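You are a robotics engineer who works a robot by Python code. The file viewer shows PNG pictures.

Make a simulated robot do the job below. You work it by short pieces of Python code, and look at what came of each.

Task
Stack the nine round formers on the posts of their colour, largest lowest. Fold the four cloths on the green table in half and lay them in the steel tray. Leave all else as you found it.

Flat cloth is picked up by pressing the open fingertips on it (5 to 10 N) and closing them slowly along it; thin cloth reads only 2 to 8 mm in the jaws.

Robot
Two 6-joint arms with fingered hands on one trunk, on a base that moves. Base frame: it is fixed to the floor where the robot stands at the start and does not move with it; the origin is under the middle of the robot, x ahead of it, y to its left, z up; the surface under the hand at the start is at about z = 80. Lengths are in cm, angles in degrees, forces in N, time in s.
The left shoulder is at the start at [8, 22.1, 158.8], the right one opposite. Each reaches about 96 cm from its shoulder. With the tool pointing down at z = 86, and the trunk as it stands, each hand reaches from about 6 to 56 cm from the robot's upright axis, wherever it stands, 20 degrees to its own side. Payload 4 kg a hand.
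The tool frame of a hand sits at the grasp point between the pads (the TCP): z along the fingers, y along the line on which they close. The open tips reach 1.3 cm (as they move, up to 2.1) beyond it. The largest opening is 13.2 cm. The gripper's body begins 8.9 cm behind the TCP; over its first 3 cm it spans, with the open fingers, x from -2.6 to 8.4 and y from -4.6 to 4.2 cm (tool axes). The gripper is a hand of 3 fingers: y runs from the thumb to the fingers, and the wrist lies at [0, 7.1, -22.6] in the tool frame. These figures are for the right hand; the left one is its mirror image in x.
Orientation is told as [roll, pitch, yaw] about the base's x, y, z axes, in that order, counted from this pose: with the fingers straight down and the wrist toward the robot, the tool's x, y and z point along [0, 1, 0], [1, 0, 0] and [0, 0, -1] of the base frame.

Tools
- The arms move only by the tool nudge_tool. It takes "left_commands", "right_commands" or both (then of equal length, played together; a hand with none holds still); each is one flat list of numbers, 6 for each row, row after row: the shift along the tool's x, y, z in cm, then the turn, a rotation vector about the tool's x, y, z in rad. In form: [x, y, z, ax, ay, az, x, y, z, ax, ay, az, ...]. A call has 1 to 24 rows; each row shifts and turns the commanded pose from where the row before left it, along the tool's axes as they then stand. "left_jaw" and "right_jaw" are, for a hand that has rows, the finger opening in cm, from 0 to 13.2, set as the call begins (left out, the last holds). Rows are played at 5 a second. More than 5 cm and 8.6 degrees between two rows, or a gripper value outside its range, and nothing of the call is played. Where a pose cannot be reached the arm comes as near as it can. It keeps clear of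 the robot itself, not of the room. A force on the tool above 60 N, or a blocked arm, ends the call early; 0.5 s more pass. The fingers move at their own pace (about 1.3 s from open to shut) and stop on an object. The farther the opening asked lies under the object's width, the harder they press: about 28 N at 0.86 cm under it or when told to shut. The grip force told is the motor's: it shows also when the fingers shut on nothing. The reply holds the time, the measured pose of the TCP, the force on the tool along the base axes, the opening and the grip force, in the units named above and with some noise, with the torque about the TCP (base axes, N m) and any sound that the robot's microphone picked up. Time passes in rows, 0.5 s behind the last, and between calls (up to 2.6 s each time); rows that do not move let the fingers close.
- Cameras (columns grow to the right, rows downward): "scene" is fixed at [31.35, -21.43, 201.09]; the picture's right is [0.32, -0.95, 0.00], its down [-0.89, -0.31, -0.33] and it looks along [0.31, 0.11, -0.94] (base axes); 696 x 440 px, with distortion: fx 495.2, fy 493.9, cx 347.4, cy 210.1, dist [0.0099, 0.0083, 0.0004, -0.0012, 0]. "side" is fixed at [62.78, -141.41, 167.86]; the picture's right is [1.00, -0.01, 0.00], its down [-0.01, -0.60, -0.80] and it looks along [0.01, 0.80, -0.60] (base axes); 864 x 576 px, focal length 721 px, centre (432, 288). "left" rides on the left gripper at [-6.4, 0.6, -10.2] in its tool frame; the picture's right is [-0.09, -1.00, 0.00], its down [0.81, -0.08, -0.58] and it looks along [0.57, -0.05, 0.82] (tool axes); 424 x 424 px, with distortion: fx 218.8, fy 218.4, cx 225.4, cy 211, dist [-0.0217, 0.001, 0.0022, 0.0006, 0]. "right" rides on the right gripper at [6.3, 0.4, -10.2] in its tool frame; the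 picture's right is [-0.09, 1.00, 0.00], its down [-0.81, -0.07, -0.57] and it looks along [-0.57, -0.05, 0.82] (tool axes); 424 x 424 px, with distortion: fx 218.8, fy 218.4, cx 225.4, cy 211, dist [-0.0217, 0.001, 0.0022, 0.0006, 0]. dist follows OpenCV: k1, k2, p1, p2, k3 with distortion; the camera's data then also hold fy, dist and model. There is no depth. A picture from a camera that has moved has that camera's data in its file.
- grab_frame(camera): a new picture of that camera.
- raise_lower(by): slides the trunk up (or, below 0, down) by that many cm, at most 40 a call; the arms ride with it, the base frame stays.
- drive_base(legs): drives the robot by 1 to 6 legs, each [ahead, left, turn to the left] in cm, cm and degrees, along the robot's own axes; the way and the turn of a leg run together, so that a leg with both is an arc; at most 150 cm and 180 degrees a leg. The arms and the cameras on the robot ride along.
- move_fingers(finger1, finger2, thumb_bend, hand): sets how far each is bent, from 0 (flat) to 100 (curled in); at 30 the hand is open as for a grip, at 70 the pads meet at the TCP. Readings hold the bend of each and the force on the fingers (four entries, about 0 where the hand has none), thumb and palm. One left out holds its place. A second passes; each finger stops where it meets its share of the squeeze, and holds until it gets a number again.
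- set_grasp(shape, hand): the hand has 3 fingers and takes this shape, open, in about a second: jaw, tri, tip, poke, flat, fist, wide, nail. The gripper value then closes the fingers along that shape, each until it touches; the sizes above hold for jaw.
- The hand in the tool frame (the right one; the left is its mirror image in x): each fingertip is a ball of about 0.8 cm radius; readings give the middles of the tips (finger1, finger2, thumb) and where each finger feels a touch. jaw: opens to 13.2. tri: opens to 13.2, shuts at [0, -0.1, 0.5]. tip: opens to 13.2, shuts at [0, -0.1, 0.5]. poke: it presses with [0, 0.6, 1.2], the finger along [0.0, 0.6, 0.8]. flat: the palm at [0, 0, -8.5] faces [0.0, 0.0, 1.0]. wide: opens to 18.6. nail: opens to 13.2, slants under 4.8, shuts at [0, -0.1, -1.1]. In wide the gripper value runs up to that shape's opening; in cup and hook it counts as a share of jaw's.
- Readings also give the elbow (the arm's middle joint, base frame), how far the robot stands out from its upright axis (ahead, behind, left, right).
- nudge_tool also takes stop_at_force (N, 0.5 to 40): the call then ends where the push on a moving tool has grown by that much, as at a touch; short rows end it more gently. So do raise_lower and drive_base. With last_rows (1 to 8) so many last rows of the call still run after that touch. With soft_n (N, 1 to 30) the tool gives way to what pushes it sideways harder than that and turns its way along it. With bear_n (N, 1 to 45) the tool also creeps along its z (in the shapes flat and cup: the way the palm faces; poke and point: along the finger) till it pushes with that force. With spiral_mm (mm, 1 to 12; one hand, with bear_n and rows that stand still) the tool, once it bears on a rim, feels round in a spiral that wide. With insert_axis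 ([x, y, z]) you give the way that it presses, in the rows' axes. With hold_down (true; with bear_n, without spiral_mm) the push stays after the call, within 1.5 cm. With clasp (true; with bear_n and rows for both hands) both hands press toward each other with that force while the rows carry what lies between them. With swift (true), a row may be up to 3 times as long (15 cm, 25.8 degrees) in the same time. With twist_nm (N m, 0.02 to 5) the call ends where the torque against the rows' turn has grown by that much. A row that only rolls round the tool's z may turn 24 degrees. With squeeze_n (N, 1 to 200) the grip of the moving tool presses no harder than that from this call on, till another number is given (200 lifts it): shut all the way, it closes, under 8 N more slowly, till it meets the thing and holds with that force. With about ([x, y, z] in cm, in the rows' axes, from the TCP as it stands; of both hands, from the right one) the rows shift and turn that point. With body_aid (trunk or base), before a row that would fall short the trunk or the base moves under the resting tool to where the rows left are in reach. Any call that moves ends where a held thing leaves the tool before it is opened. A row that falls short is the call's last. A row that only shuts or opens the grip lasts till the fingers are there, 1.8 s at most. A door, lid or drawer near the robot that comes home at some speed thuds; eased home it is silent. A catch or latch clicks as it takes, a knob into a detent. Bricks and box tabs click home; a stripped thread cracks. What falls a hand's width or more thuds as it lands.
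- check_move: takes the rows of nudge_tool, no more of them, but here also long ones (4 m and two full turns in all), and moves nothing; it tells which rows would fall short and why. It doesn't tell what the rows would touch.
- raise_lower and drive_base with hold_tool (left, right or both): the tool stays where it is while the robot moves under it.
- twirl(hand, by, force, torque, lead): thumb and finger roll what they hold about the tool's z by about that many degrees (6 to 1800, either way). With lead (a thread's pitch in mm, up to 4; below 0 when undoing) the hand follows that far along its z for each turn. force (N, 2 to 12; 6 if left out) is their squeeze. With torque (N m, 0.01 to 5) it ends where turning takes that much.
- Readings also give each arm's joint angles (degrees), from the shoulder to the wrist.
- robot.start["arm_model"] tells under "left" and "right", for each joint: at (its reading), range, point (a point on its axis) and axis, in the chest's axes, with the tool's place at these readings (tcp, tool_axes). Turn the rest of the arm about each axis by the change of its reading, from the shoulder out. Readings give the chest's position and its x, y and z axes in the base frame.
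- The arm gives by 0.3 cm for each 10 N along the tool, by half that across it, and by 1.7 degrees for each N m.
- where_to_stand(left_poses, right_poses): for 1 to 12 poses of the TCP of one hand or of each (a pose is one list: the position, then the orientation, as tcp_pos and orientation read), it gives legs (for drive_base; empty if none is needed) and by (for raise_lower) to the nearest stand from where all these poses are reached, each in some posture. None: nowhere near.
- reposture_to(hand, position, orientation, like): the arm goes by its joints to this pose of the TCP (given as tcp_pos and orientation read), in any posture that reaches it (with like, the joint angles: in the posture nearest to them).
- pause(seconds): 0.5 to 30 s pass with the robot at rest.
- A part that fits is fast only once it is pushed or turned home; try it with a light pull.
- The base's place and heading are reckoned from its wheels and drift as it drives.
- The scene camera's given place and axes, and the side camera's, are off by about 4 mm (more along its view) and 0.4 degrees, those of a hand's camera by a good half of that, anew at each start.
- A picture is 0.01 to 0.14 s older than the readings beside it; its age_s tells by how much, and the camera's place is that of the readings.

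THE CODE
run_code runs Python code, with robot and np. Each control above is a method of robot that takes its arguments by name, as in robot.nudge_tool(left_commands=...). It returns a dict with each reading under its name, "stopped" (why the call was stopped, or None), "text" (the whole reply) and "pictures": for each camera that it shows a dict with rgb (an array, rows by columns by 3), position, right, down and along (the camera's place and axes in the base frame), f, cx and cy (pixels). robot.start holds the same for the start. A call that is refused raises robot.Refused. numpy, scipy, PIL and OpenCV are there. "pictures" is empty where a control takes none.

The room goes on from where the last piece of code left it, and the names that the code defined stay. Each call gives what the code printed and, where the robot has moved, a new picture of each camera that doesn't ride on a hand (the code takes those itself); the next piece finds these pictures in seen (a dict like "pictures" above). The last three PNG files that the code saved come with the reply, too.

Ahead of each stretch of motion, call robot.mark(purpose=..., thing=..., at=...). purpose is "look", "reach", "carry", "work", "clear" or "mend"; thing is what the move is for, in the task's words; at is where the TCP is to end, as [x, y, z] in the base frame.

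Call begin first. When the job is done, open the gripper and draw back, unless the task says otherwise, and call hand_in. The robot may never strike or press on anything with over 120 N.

Request:
begin()

```text
The code runs in /workdir/runs/start0.
time_s: 0.0
left_tcp_pos: [46.09, 50.86, 94.56]
left_orientation: [-0.1, 0.0, 0.0]
left_force: [0.0, 0.0, 0.0]
left_wrist_torque: [0.0, 0.0, 0.0]
left_width: 13.18
left_finger_force: 0.0
left_shape: jaw
left_bend: [30.0, 30.0, 30.0]
left_finger forces: [0.1, 0.0, 0.0, 0.1, 0.0, 0.0]
left_fingertips: [[-1.26, 7.4, 0.49], [1.21, 7.35, 0.45], [0.01, -7.55, 0.34]]
left_joint angles: [32.6, 26.7, 0.0, 53.4, -22.1, -113.6, -35.4]
left_elbow: [25.0, 33.0, 126.9]
right_tcp_pos: [41.59, -0.65, 90.97]
right_orientation: [-0.1, 0.0, -0.1]
right_force: [0.0, 0.0, 0.0]
right_wrist_torque: [0.0, 0.0, 0.0]
right_width: 13.18
right_finger_force: 0.0
right_shape: jaw
right_bend: [30.0, 30.0, 30.0]
right_finger forces: [0.0, 0.1, 0.0, 0.0, 0.0, 0.0]
right_fingertips: [[1.2, 7.31, 0.56], [-1.16, 7.41, 0.54], [0.03, -7.39, 0.4]]
right_joint angles: [-27.8, 13.8, 0.0, 66.4, 19.4, -115.3, 30.6]
right_elbow: [19.2, -16.2, 123.2]
trunk travel left (down, up): [-84.0, 0.0]
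robot x, y, heading: [0.04, -0.03, -0.4]
stands out: [60.0, 29.0, 56.0, 32.0]
chest position: [0.39, 0.21, 158.74]
chest axes: [[1.0, 0.0, -0.0024], [0.0, 1.0, -0.0013], [0.0024, 0.0013, 1.0]]
at 0 s; pictures: scene, side
```

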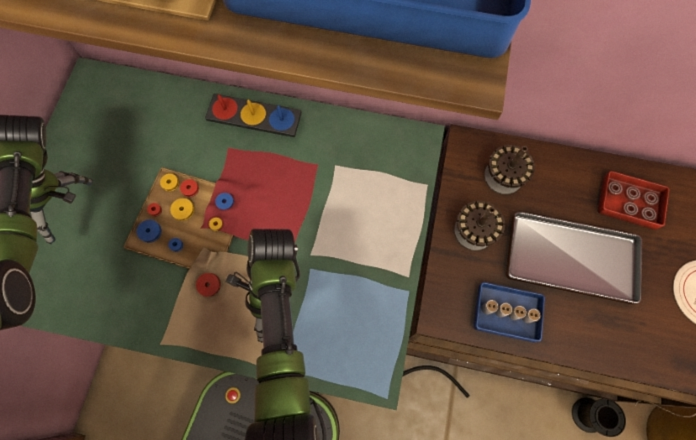

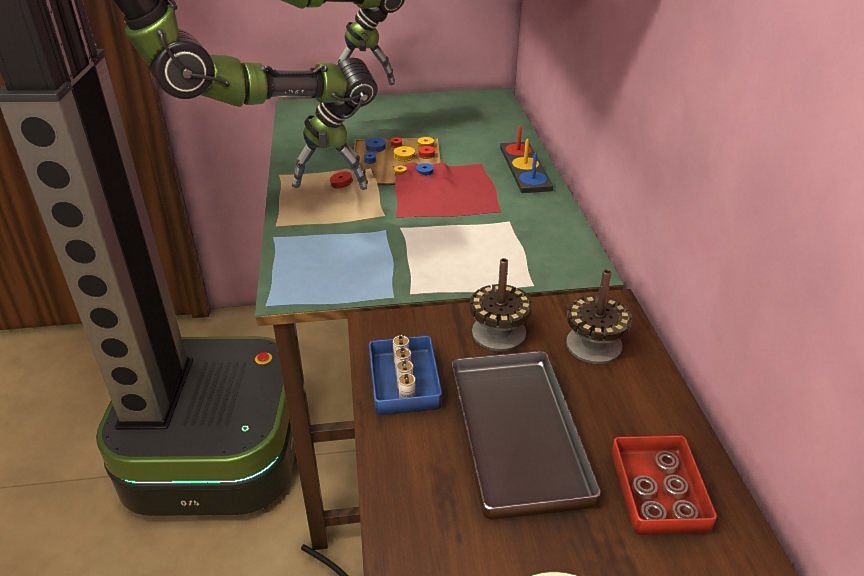

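```python
import cv2, json
from PIL import Image
s=robot.start
print(s.keys())
for k,v in s.items():
    if k not in('pictures','text'): print(k,v)
for c,p in s['pictures'].items():
    print(c,{k:v for k,v in p.items() if k!='rgb'})
r=robot.grab_frame(camera='left'); print(r.keys()); print(r['text'])
L0=r['pictures']['left']
r=robot.grab_frame(camera='right'); R0=r['pictures']['right']
print({k:v for k,v in R0.items() if k!='rgb'})
Image.fromarray(np.hstack([L0['rgb'],R0['rgb']])).resize((1696,848),Image.BICUBIC).save('h.png')
sc=s['pictures']['scene']['rgb']; sd=s['pictures']['side']['rgb']
Image.fromarray(sc[70:420,90:450]).resize((1440,1400),Image.BICUBIC).save('a.png')
Image.fromarray(sd[100:330,250:580]).resize((1650,1150),Image.BICUBIC).save('b.png')
```

```text
dict_keys(['stopped', 'text', 'time_s', 'left_tcp_pos', 'left_orientation', 'left_force', 'left_wrist_torque', 'left_width', 'left_finger_force', 'left_shape', 'left_bend', 'left_finger forces', 'left_fingertips', 'left_joint angles', 'left_elbow', 'right_tcp_pos', 'right_orientation', 'right_force', 'right_wrist_torque', 'right_width', 'right_finger_force', 'right_shape', 'right_bend', 'right_finger forces', 'right_fingertips', 'right_joint angles', 'right_elbow', 'trunk travel left (down, up)', 'robot x, y, heading', 'stands out', 'chest position', 'chest axes', 'pictures', 'arm_model'])
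stopped None
time_s 0.0
left_tcp_pos [46.09, 50.86, 94.56]
left_orientation [-0.1, 0.0, 0.0]
left_force [0.0, 0.0, 0.0]
left_wrist_torque [0.0, 0.0, 0.0]
left_width 13.18
left_finger_force 0.0
left_shape jaw
left_bend [30.0, 30.0, 30.0]
left_finger forces [0.1, 0.0, 0.0, 0.1, 0.0, 0.0]
left_fingertips [[-1.26, 7.4, 0.49], [1.21, 7.35, 0.45], [0.01, -7.55, 0.34]]
left_joint angles [32.6, 26.7, 0.0, 53.4, -22.1, -113.6, -35.4]
left_elbow [25.0, 33.0, 126.9]
right_tcp_pos [41.59, -0.65, 90.97]
right_orientation [-0.1, 0.0, -0.1]
right_force [0.0, 0.0, 0.0]
right_wrist_torque [0.0, 0.0, 0.0]
right_width 13.18
right_finger_force 0.0
right_shape jaw
right_bend [30.0, 30.0, 30.0]
right_finger forces [0.0, 0.1, 0.0, 0.0, 0.0, 0.0]
right_fingertips [[1.2, 7.31, 0.56], [-1.16, 7.41, 0.54], [0.03, -7.39, 0.4]]
right_joint angles [-27.8, 13.8, 0.0, 66.4, 19.4, -115.3, 30.6]
right_elbow [19.2, -16.2, 123.2]
trunk travel left (down, up) [-84.0, 0.0]
robot x, y, heading [0.04, -0.03, -0.4]
stands out [60.0, 29.0, 56.0, 32.0]
chest position [0.39, 0.21, 158.74]
chest axes [[1.0, 0.0, -0.0024], [0.0, 1.0, -0.0013], [0.0024, 0.0013, 1.0]]
arm_model {'left': {'at': [32.55, 26.66, 0.0, 53.45, -22.15, -113.63, -35.35], 'range': [[-107.0, 107.0], [-66.0, 124.0], [0.0, 0.0], [2.0, 147.0], [-164.0, 164.0], [-115.0, 115.0], [-172.0, 172.0]], 'point': [[7.59, 21.87, 10.42], [7.61, 21.88, 0.06], [11.89, 24.61, -9.98], [24.73, 32.8, -31.7], [33.28, 38.26, -37.29], [52.6, 50.59, -41.22], [48.13, 50.6, -46.6]], 'axis': [[-0.0024, -0.0013, 1.0], [0.5381, -0.8429, 0.0003], [0.0, 0.0, 0.0], [0.5381, -0.8429, 0.0003], [-0.8308, -0.5303, 0.1692], [0.4447, -0.8151, -0.3713], [0.6397, -0.0011, 0.7686]], 'slides': [False, False, False, False, False, False, False], 'tcp': [45.62, 50.63, -63.81], 'tool_axes':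 [[0.0001, 1.0, 0.0014], [1.0, -0.0001, 0.0041], [0.0041, 0.0014, -1.0]]}, 'right': {'at': [-27.82, 13.77, 0.0, 66.4, 19.37, -115.31, 30.63], 'range': [[-107.0, 107.0], [-66.0, 124.0], [0.0, 0.0], [2.0, 147.0], [-164.0, 164.0], [-115.0, 115.0], [-172.0, 172.0]], 'point': [[7.59, -22.29, 10.37], [7.61, -22.28, 0.0], [10.01, -21.02, -10.91], [18.86, -16.35, -35.48], [27.83, -11.61, -41.06], [48.11, -0.91, -44.96], [43.64, -0.9, -50.35]], 'axis': [[0.0024, 0.0013, -1.0], [0.4667, -0.8844, 0.0], [0.0, 0.0, 0.0], [0.4667, -0.8844, 0.0], [0.8719, 0.46, -0.168], [0.391, -0.8604, -0.327], [-0.6393, 0.0017, -0.7689]], 'slides': [False, False, False, False, False, False, False], 'tcp': [41.14, -0.87, -67.56], 'tool_axes': [[0.001, 1.0, 0.0015], [1.0, -0.001, 0.0045], [0.0045, 0.0015, -1.0]]}}
scene {'position': array([ 31.35, -21.43, 201.09]), 'right': array([ 0.3242, -0.946 ,  0.    ]), 'down': array([-0.8933, -0.3061, -0.3292]), 'along': array([ 0.3114,  0.1067, -0.9443]), 'f': 495.2, 'cx': 347.4, 'cy': 210.1, 'fy': 493.9, 'dist': array([ 0.0099,  0.0083,  0.0004, -0.0012,  0.    ]), 'model': 'radial', 'age_s': 0.08}
right {'position': array([ 42.11,   5.7 , 101.09]), 'right': array([ 9.956e-01, -9.350e-02, -6.000e-04]), 'down': array([-0.0761, -0.8143,  0.5755]), 'along': array([-0.0543, -0.5729, -0.8178]), 'f': 218.8, 'cx': 225.4, 'cy': 211.0, 'fy': 218.4, 'dist': array([-0.0217,  0.001 ,  0.0022,  0.0006,  0.    ]), 'model': 'radial', 'age_s': 0.096}
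left {'position': array([ 46.84,  44.6 , 104.8 ]), 'right': array([-9.957e-01, -9.310e-02,  3.000e-04]), 'down': array([-0.076 ,  0.8148,  0.5748]), 'along': array([-0.0537,  0.5723, -0.8183]), 'f': 218.8, 'cx': 225.4, 'cy': 211.0, 'fy': 218.4, 'dist': array([-0.0217,  0.001 ,  0.0022,  0.0006,  0.    ]), 'model': 'radial', 'age_s': 0.089}
side {'position': array([  62.78, -141.41,  167.86]), 'right': array([ 0.9999, -0.012 ,  0.    ]), 'down': array([-0.0072, -0.6042, -0.7968]), 'along': array([ 0.0095,  0.7967, -0.6042]), 'f': 721.1, 'cx': 432.0, 'cy': 288.0, 'age_s': 0.107}
dict_keys(['stopped', 'text', 'taken', 'pictures'])
taken
{'position': array([ 42.11,   5.7 , 101.09]), 'right': array([ 9.956e-01, -9.350e-02, -6.000e-04]), 'down': array([-0.0761, -0.8143,  0.5755]), 'along': array([-0.0543, -0.5729, -0.8178]), 'f': 218.8, 'cx': 225.4, 'cy': 211.0, 'fy': 218.4, 'dist': array([-0.0217,  0.001 ,  0.0022,  0.0006,  0.    ]), 'model': 'radial', 'age_s': 0.096}
at 0 s; pictures: h.png, a.png, b.png
```

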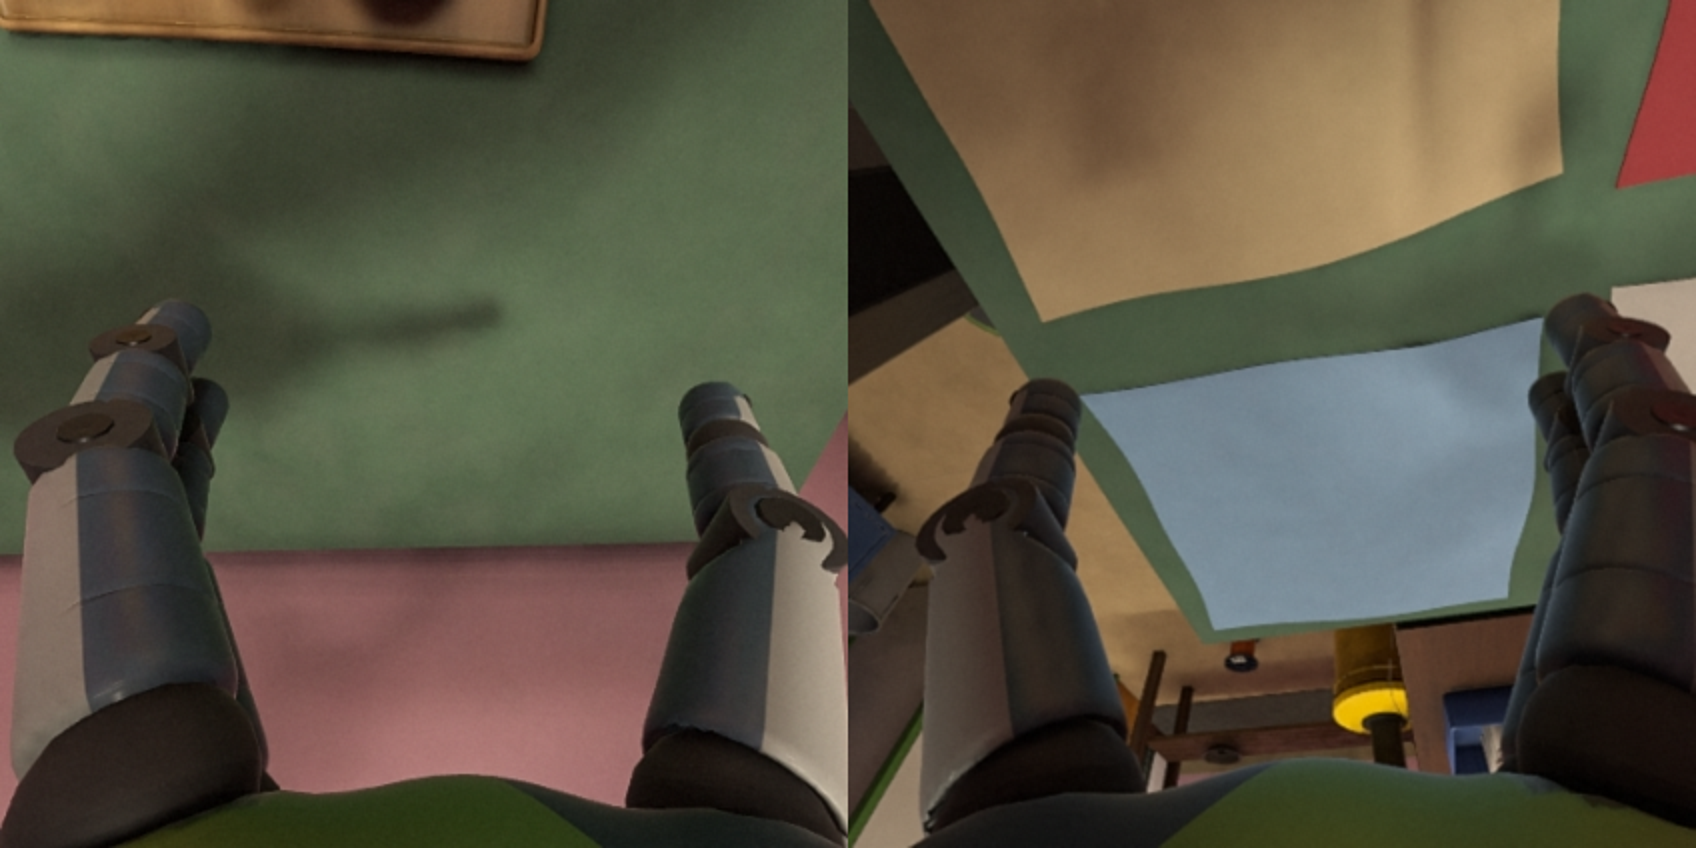

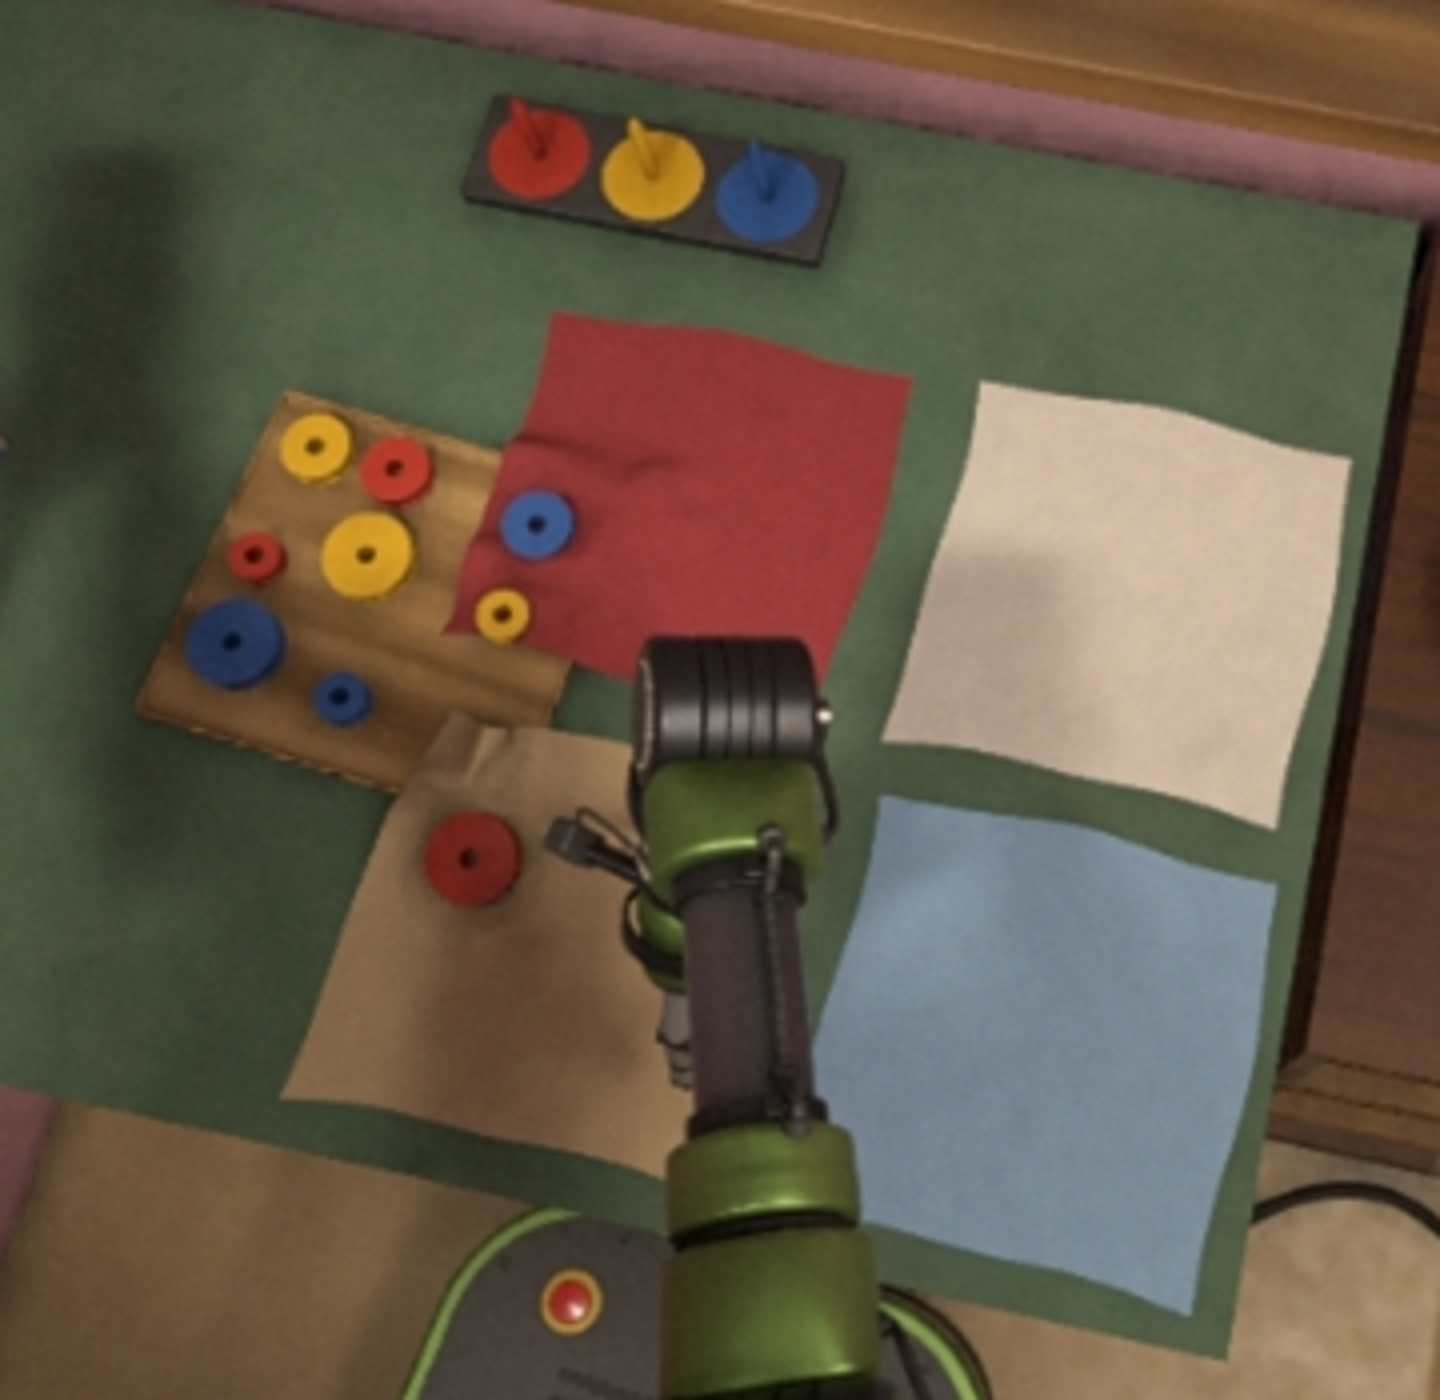

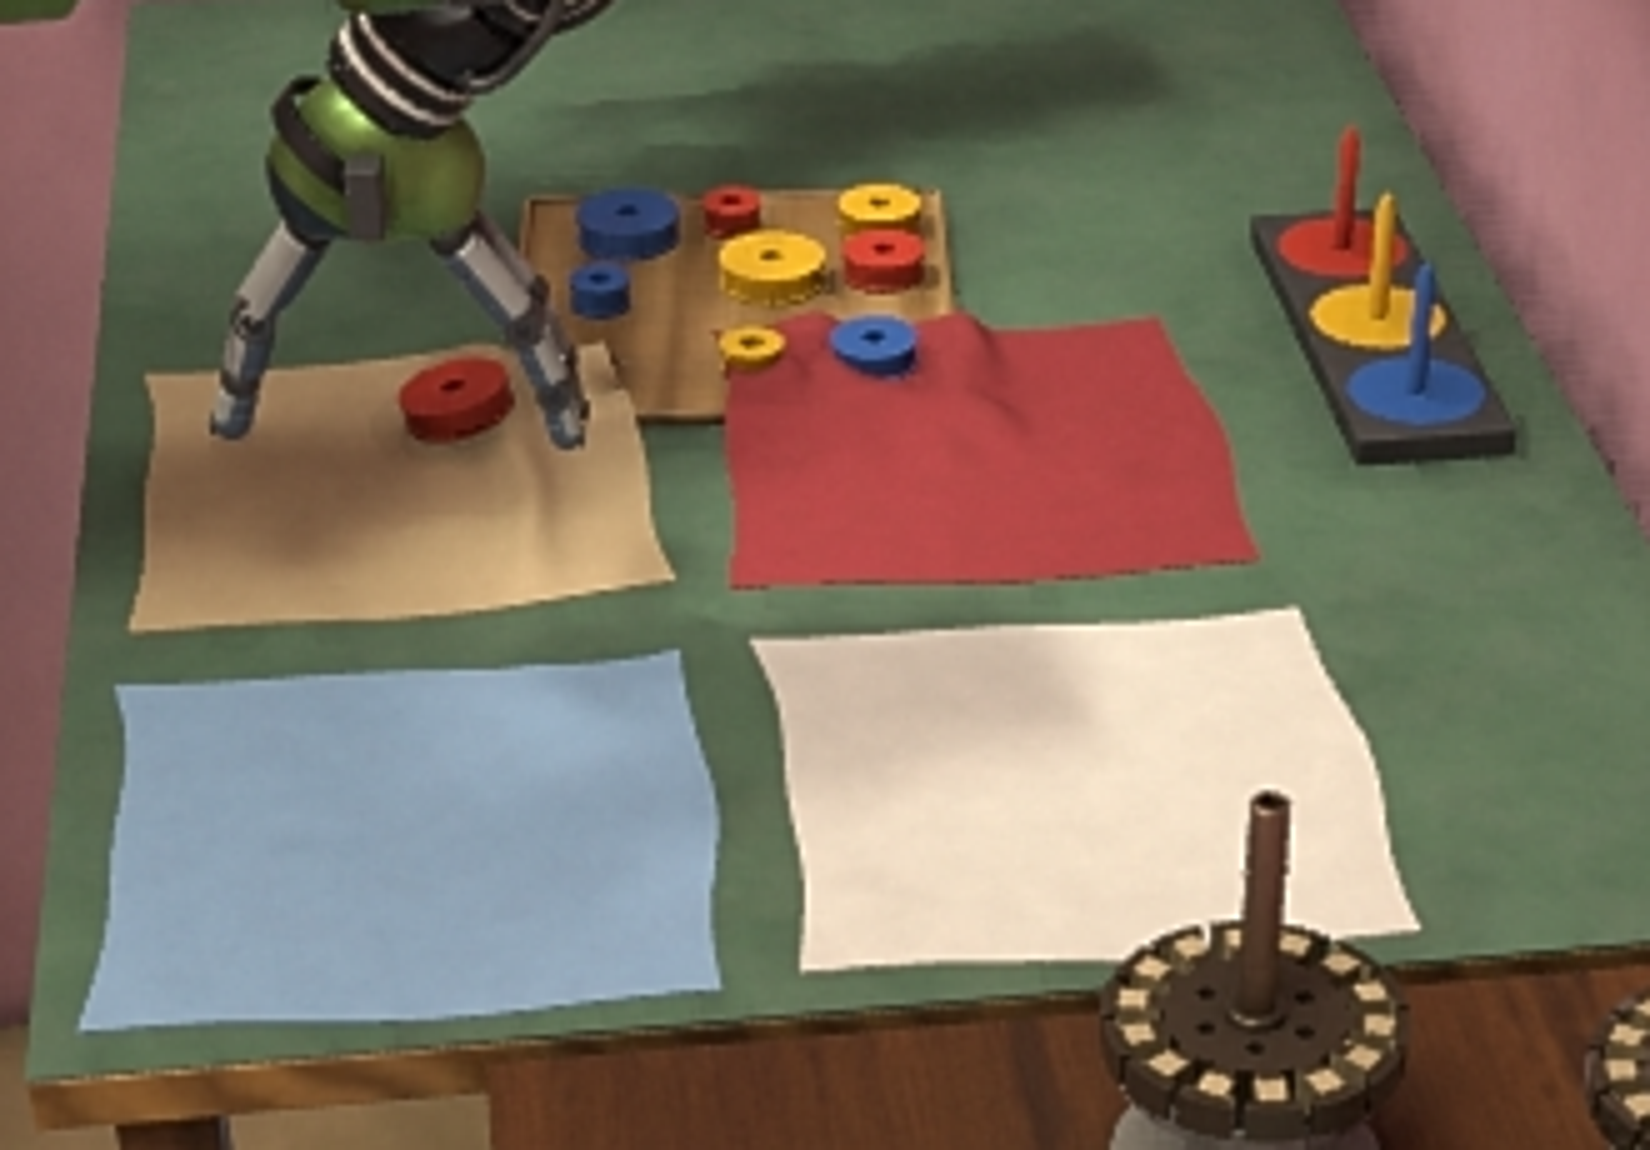

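```python
def K(p): return np.array([[p['f'],0,p['cx']],[0,p.get('fy',p['f']),p['cy']],[0,0,1.]])
def Rm(p): return np.array([p['right'],p['down'],p['along']],float)
def dist(p): return np.array(p.get('dist',np.zeros(5)),float)
def ray(p,uv):
    q=cv2.undistortPoints(np.array(uv,float).reshape(-1,1,2),K(p),dist(p)).reshape(-1,2)
    d=np.c_[q,np.ones(len(q))]@Rm(p)
    d/=np.linalg.norm(d,axis=1,keepdims=True)
    return d if np.ndim(uv)>1 else d[0]
def onz(p,uv,z):
    d=ray(p,uv); o=np.array(p['position'],float)
    t=(z-o[2])/d[...,2]
    return o+d*np.expand_dims(t,-1)
def proj(p,X):
    X=np.array(X,float); c=(X.reshape(-1,3)-p['position'])@Rm(p).T
    uv,_=cv2.projectPoints(c,np.zeros(3),np.zeros(3),K(p),dist(p))
    uv=uv.reshape(-1,2); return uv if X.ndim>1 else uv[0]
def tri(obs):
    A=np.zeros((3,3));b=np.zeros(3)
    for p,uv in obs:
        d=ray(p,uv);M=np.eye(3)-np.outer(d,d);A+=M;b+=M@p['position']
    X=np.linalg.solve(A,b)
    return X,[np.round(proj(p,X)-uv,1) for p,uv in obs]
def avg(cam,n=8):
    ps=[robot.grab_frame(camera=cam)['pictures'][cam] for i in range(n)]
    p=dict(ps[-1]); p['rgb']=np.mean([q['rgb'].astype(float) for q in ps],0).round().astype(np.uint8)
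    for k in('position','right','down','along'): p[k]=np.mean([q[k] for q in ps],0)
    return p
def crop(p,x0,y0,x1,y1,s,name,grid=0):
    im=cv2.resize(p['rgb'][y0:y1,x0:x1],None,fx=s,fy=s,interpolation=cv2.INTER_CUBIC)
    if grid:
        for x in range((x0//grid+1)*grid,x1,grid):
            X=int((x-x0+.5)*s); cv2.line(im,(X,0),(X,10),(255,255,255),1); cv2.putText(im,str(x),(X-12,22),0,.4,(255,255,255),1)
        for y in range((y0//grid+1)*grid,y1,grid):
            Y=int((y-y0+.5)*s); cv2.line(im,(0,Y),(10,Y),(255,255,255),1); cv2.putText(im,str(y),(12,Y+4),0,.4,(255,255,255),1)
    if name: Image.fromarray(im).save(name)
    return im
np.set_printoptions(precision=2,suppress=True,linewidth=160)
SC0=avg('scene',12); SD0=avg('side',12)
A=lambda x,y:(90+(x+.5)/4-.5,70+(y+.5)/4-.5)
B=lambda x,y:(250+(x+.5)/5-.5,100+(y+.5)/5-.5)
pts={'yM':((315,446),(879,203)),'rM':((395,468),(883,249)),'rS':((254,555),(732,201)),'yL':((366,554),(771,255)),'bL':((232,641),(627,211)),'bS':((340,697),(600,277)),'bM':((536,524),(874,337)),'yS':((502,613),(751,342)),'rL':((468,858),(453,385)),
'postR_top':((516,100),(1352,128)),'postY_top':((634,121),(1388,194)),'postB_top':((755,143),(1427,264)),
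'postR_b':((539,153),(1343,245)),'postY_b':((653,175),(1380,315)),'postB_b':((767,196),(1417,391)),
'red_fl':((553,312),(1160,318)),'red_fr':((912,378),(1260,559)),'red_nl':((443,632),(722,335)),
'wh_fl':((980,381),(1298,607)),'wh_fr':((1352,459),(1420,930)),'wh_nl':((882,741),(750,640)),'wh_nr':((1276,829),(801,971)),
'bl_fl':((880,795),(680,650)),'bl_fr':((1277,884),(720,989)),'bl_nr':((1191,1316),(79,1030)),'tan_nl':((281,1099),(145,374)),
'tab_nr':((1227,1359),(28,1082)),'board_fl':((286,391),(940,190)),'board_nl':((137,708),(524,199))}
P0={}
for k,(a,b) in pts.items():
    X,e=tri([(SC0,A(*a)),(SD0,B(*b))]); P0[k]=X; print(k,X,e)
crop(SC0,420,110,696,400,5,'a.png',20); crop(SD0,340,240,740,576,4,'b.png',20)
```

```text
yM [63.18 38.7  81.63] [array([-0. ,  0.2]), array([ 0.1, -0.1])]
rM [63.4  33.11 81.67] [array([-0. ,  0.3]), array([ 0.2, -0.1])]
rS [55.15 39.12 81.57] [array([0., 0.]), array([-0.1, -0. ])]
yL [57.44 32.33 81.72] [array([-0. ,  0.2]), array([ 0.1, -0.1])]
bL [49.51 37.82 81.63] [array([ 0., -0.]), array([-0.1, -0. ])]
bS [48.44 29.84 81.71] [array([ 0.1, -0.3]), array([-0.4,  0.1])]
bM [62.83 22.91 81.79] [array([0. , 0.1]), array([ 0., -0.])]
yS [56.61 22.53 81.75] [array([-0. ,  0.1]), array([ 0.1, -0.1])]
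rL [41.78 18.15 81.73] [array([ 0.1, -0.5]), array([-0.5,  0.1])]
postR_top [87.92 33.65 88.2 ] [array([-0.1,  0.5]), array([ 0.4, -0.3])]
postY_top [88.89 25.7  88.27] [array([-0.1,  0.7]), array([ 0.6, -0.4])]
postB_top [89.82 17.58 88.45] [array([-0.1,  0.7]), array([ 0.6, -0.4])]
postR_b [87.94 33.74 81.48] [array([-0.1,  0.5]), array([ 0.4, -0.3])]
postY_b [88.95 25.7  81.47] [array([-0. ,  0.3]), array([ 0.3, -0.2])]
postB_b [89.93 17.73 81.42] [array([-0.1,  0.6]), array([ 0.5, -0.3])]
red_fl [77.84 28.74 79.76] [array([-0. ,  0.1]), array([ 0.1, -0.1])]
red_fr [80.93  3.99 80.04] [array([-0.1,  0.4]), array([ 0.4, -0.2])]
red_nl [54.78 26.21 80.16] [array([ 0.1, -0.7]), array([-0.7,  0.2])]
wh_fl [82.24 -0.38 80.08] [array([-0. ,  0.2]), array([ 0.2, -0.1])]
wh_fr [ 84.73 -25.43  80.36] [array([-0. ,  0.3]), array([ 0.3, -0.1])]
wh_nl [57.03 -2.75 79.94] [array([ 0. , -0.2]), array([-0.3,  0.1])]
wh_nr [ 59.64 -27.73  80.21] [array([ 0. , -0.3]), array([-0.4,  0.1])]
bl_fl [53.82 -3.83 80.09] [array([ 0.1, -0.6]), array([-0.7,  0.2])]
bl_fr [ 56.43 -28.76  80.13] [array([ 0. , -0.4]), array([-0.5,  0.1])]
bl_nr [ 31.32 -31.11  80.15] [array([ 0.1, -1.3]), array([-1.6,  0.2])]
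tan_nl [25.35 23.33 79.66] [array([ 0.2, -0.9]), array([-0.9,  0.1])]
tab_nr [ 29.78 -33.77  79.73] [array([ 0. , -1.2]), array([-1.5,  0.2])]
board_fl [66.53 42.88 80.37] [array([0., 0.]), array([-0., -0.])]
board_nl [43.68 42.01 80.41] [array([-0.1,  0.5]), array([ 0.4, -0.1])]
at 0 s; pictures: a.png, b.png
```

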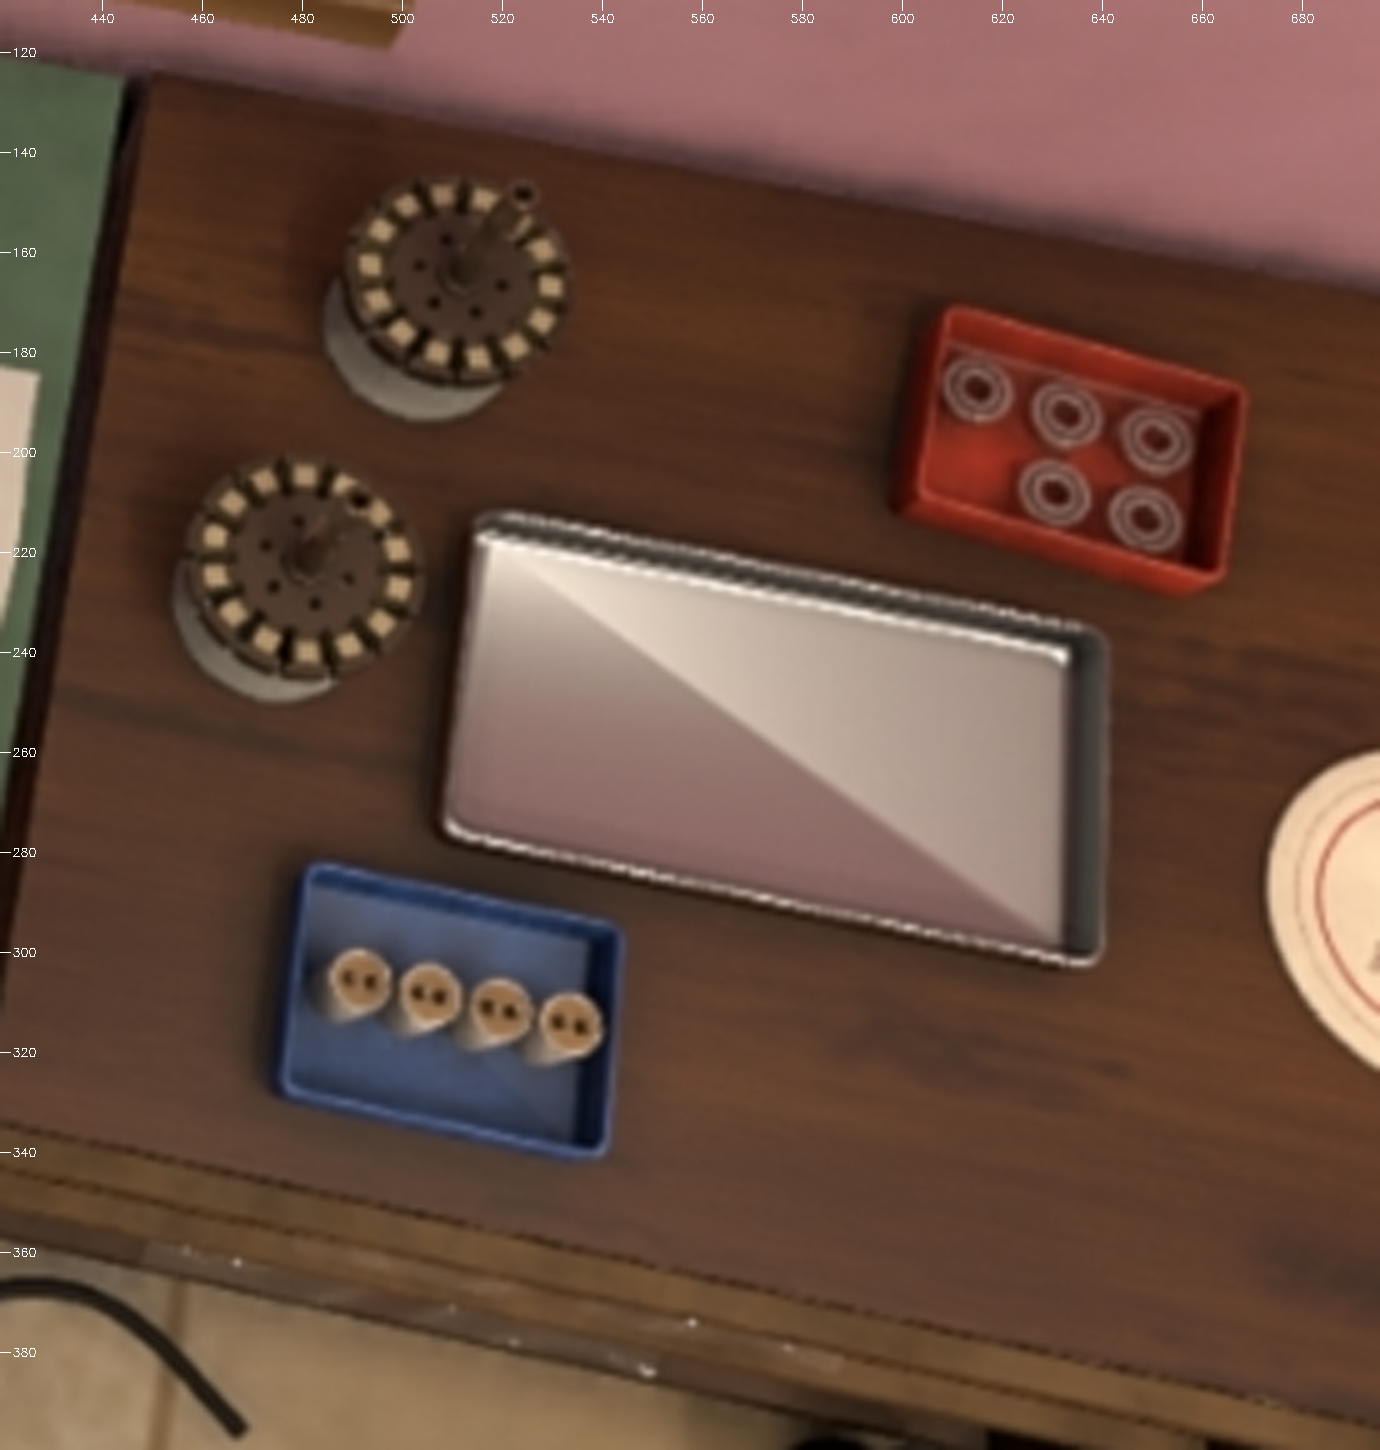

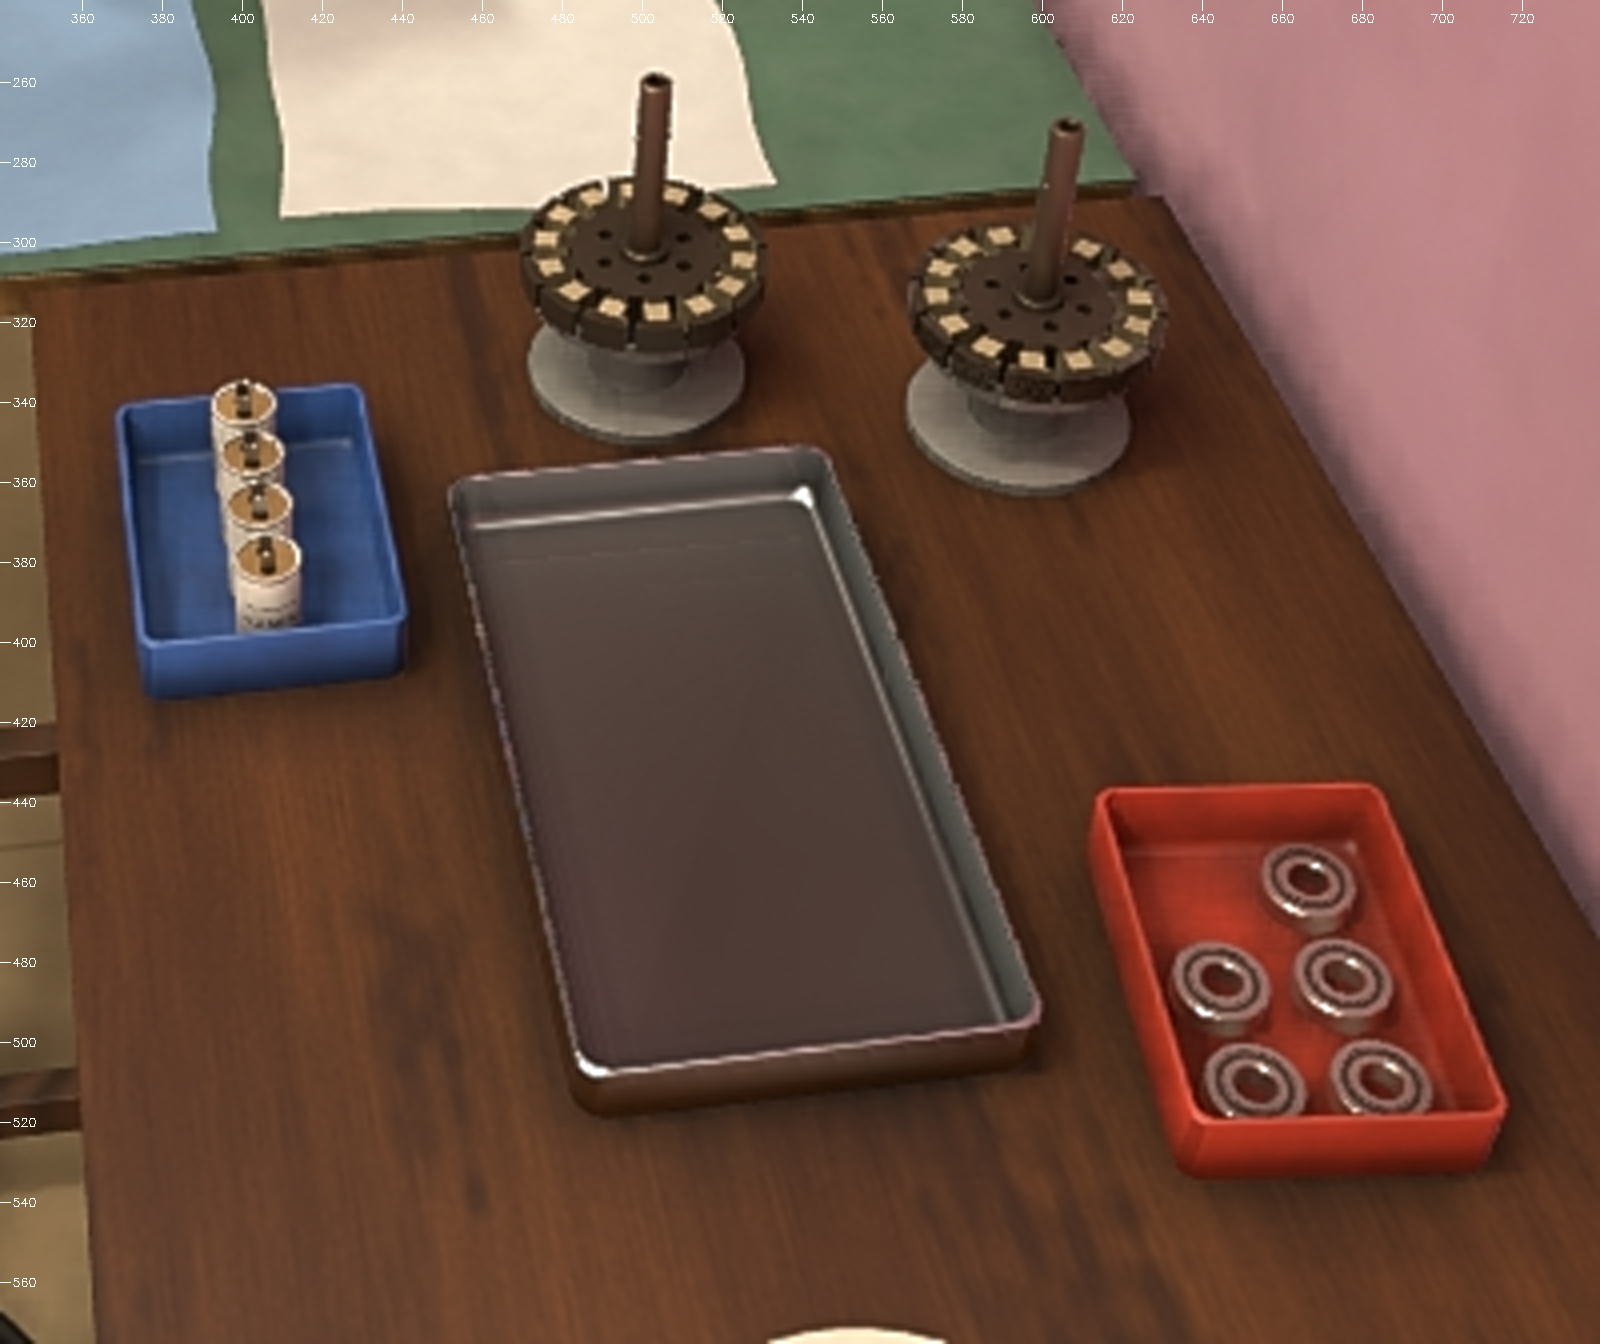

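```python
A2=lambda x,y:(420+(x+.5)/5-.5,110+(y+.5)/5-.5)
B2=lambda x,y:(340+(x+.5)/4-.5,240+(y+.5)/4-.5)
pts={'tr_fl':((480,508),(823,445)),'tr_fr':((1112,628),(1045,1020)),'tr_nr':((1102,968),(575,1078)),'tr_nl':((440,835),(447,482)),
'tr_floor_fl':((483,537),(803,495)),'rot1_top':((358,497),(655,80)),'rot2_top':((523,193),(1067,126)),'rot1_c':((305,560),(645,255)),'rot2_c':((462,275),(1040,298)),
'cap1':((360,980),(243,400)),'cap4':((570,1022),(268,556)),'bluebox_fr':((625,928),(405,618)),'bluebox_fl':((310,862),(360,385)),'bench_fl':((150,72),(1162,197)),'tab_fr':((128,78),(1135,180)),'redbox_nl':((897,510),(1095,790))}
for k,(a,b) in pts.items():
    try:
        X,e=tri([(SC0,A2(*a)),(SD0,B2(*b))]); P0[k]=X; print(k,X,e)
    except Exception as ex: print(ex)
for nm,uv in {'tab_fl':(78,58),'tab_near_left':(20,328),'tab_l':(45,135)}.items(): print(nm,onz(SC0,uv,80))
for z in(110,120,125,130,140): print(z,'shelf',onz(SC0,(502,117),z),onz(SC0,(0,35),z),onz(SC0,(503,110),z))
# sizes
for k in['yM','rM','rS','yL','bL','bS','bM','yS','rL']:
    X=P0[k]; g=np.mgrid[-4:4:.05,-4:4:.05]; W=np.stack([X[0]+g[0],X[1]+g[1],np.full_like(g[0],X[2])],-1)
print(robot.where_to_stand(left_poses=[[88,33.7,90,0,0,0],[49.5,37.8,81,0,0,0],[90,17.7,90,0,0,0],[41.8,18,81,0,0,0]]))
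print(robot.where_to_stand(right_poses=[[88,33.7,90,0,0,0],[49.5,37.8,81,0,0,0],[90,17.7,90,0,0,0],[41.8,18,81,0,0,0]]))
Image.fromarray(SC0['rgb']).resize((1392,880),Image.BICUBIC).save('a.png');Image.fromarray(SD0['rgb']).resize((1728,1152),Image.BICUBIC).save('b.png')
```

```text
tr_fl [ 83.63 -48.26  83.31] [array([-0.,  0.]), array([ 0., -0.])]
tr_fr [ 87.22 -78.77  83.89] [array([-0.1,  0.3]), array([ 0.4, -0.1])]
tr_nr [ 70.52 -80.78  83.56] [array([ 0. , -0.3]), array([-0.5,  0.2])]
tr_nl [ 66.98 -50.14  82.95] [array([ 0.1, -1. ]), array([-1.3,  0.4])]
tr_floor_fl [ 82.92 -49.21  81.3 ] [array([-0.1,  0.5]), array([ 0.6, -0.2])]
rot1_top [ 76.3  -39.91  96.91] [array([-0. ,  0.2]), array([ 0.2, -0.1])]
rot2_top [ 93.32 -43.62  97.05] [array([-0.1,  0.5]), array([ 0.6, -0.3])]
rot1_c [ 76.43 -39.94  87.36] [array([-0. ,  0.3]), array([ 0.3, -0.1])]
rot2_c [ 93.44 -43.69  87.77] [array([-0.1,  0.3]), array([ 0.4, -0.2])]
cap1 [ 58.27 -47.54  85.47] [array([ 0.1, -0.7]), array([-1. ,  0.3])]
cap4 [ 59.52 -57.11  85.48] [array([ 0. , -0.7]), array([-1. ,  0.3])]
bluebox_fr [ 65.06 -59.15  83.93] [array([ 0. , -0.6]), array([-0.9,  0.3])]
bluebox_fl [ 63.39 -44.41  83.57] [array([ 0.1, -0.6]), array([-0.8,  0.2])]
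bench_fl [104.15 -26.25  79.99] [array([-0.1,  0.4]), array([ 0.4, -0.2])]
tab_fr [103.07 -25.19  80.35] [array([-0.2,  0.8]), array([ 0.9, -0.5])]
redbox_nl [ 90.84 -68.09  83.29] [array([ 0.4, -1.8]), array([-2.9,  1.1])]
tab_fl [90.18 80.72 80.  ]
tab_near_left [18.06 56.04 80.  ]
tab_l [65.18 76.92 80.  ]
110 shelf [ 91.33 -34.95 110.  ] [ 75.34  74.23 110.  ] [ 93.03 -34.77 110.  ]
120 shelf [ 84.75 -33.46 120.  ] [ 70.51  63.73 120.  ] [ 86.26 -33.3  120.  ]
125 shelf [ 81.45 -32.72 125.  ] [ 68.09  58.48 125.  ] [ 82.87 -32.57 125.  ]
130 shelf [ 78.16 -31.98 130.  ] [ 65.68  53.23 130.  ] [ 79.49 -31.84 130.  ]
140 shelf [ 71.58 -30.5  140.  ] [ 60.85  42.73 140.  ] [ 72.72 -30.38 140.  ]
{'stopped': None, 'text': 'legs: None\nby: None', 'legs': None, 'by': None, 'pictures': {}}
{'stopped': None, 'text': 'legs: None\nby: None', 'legs': None, 'by': None, 'pictures': {}}
at 0 s; pictures: scene, side, a.png, b.png
```

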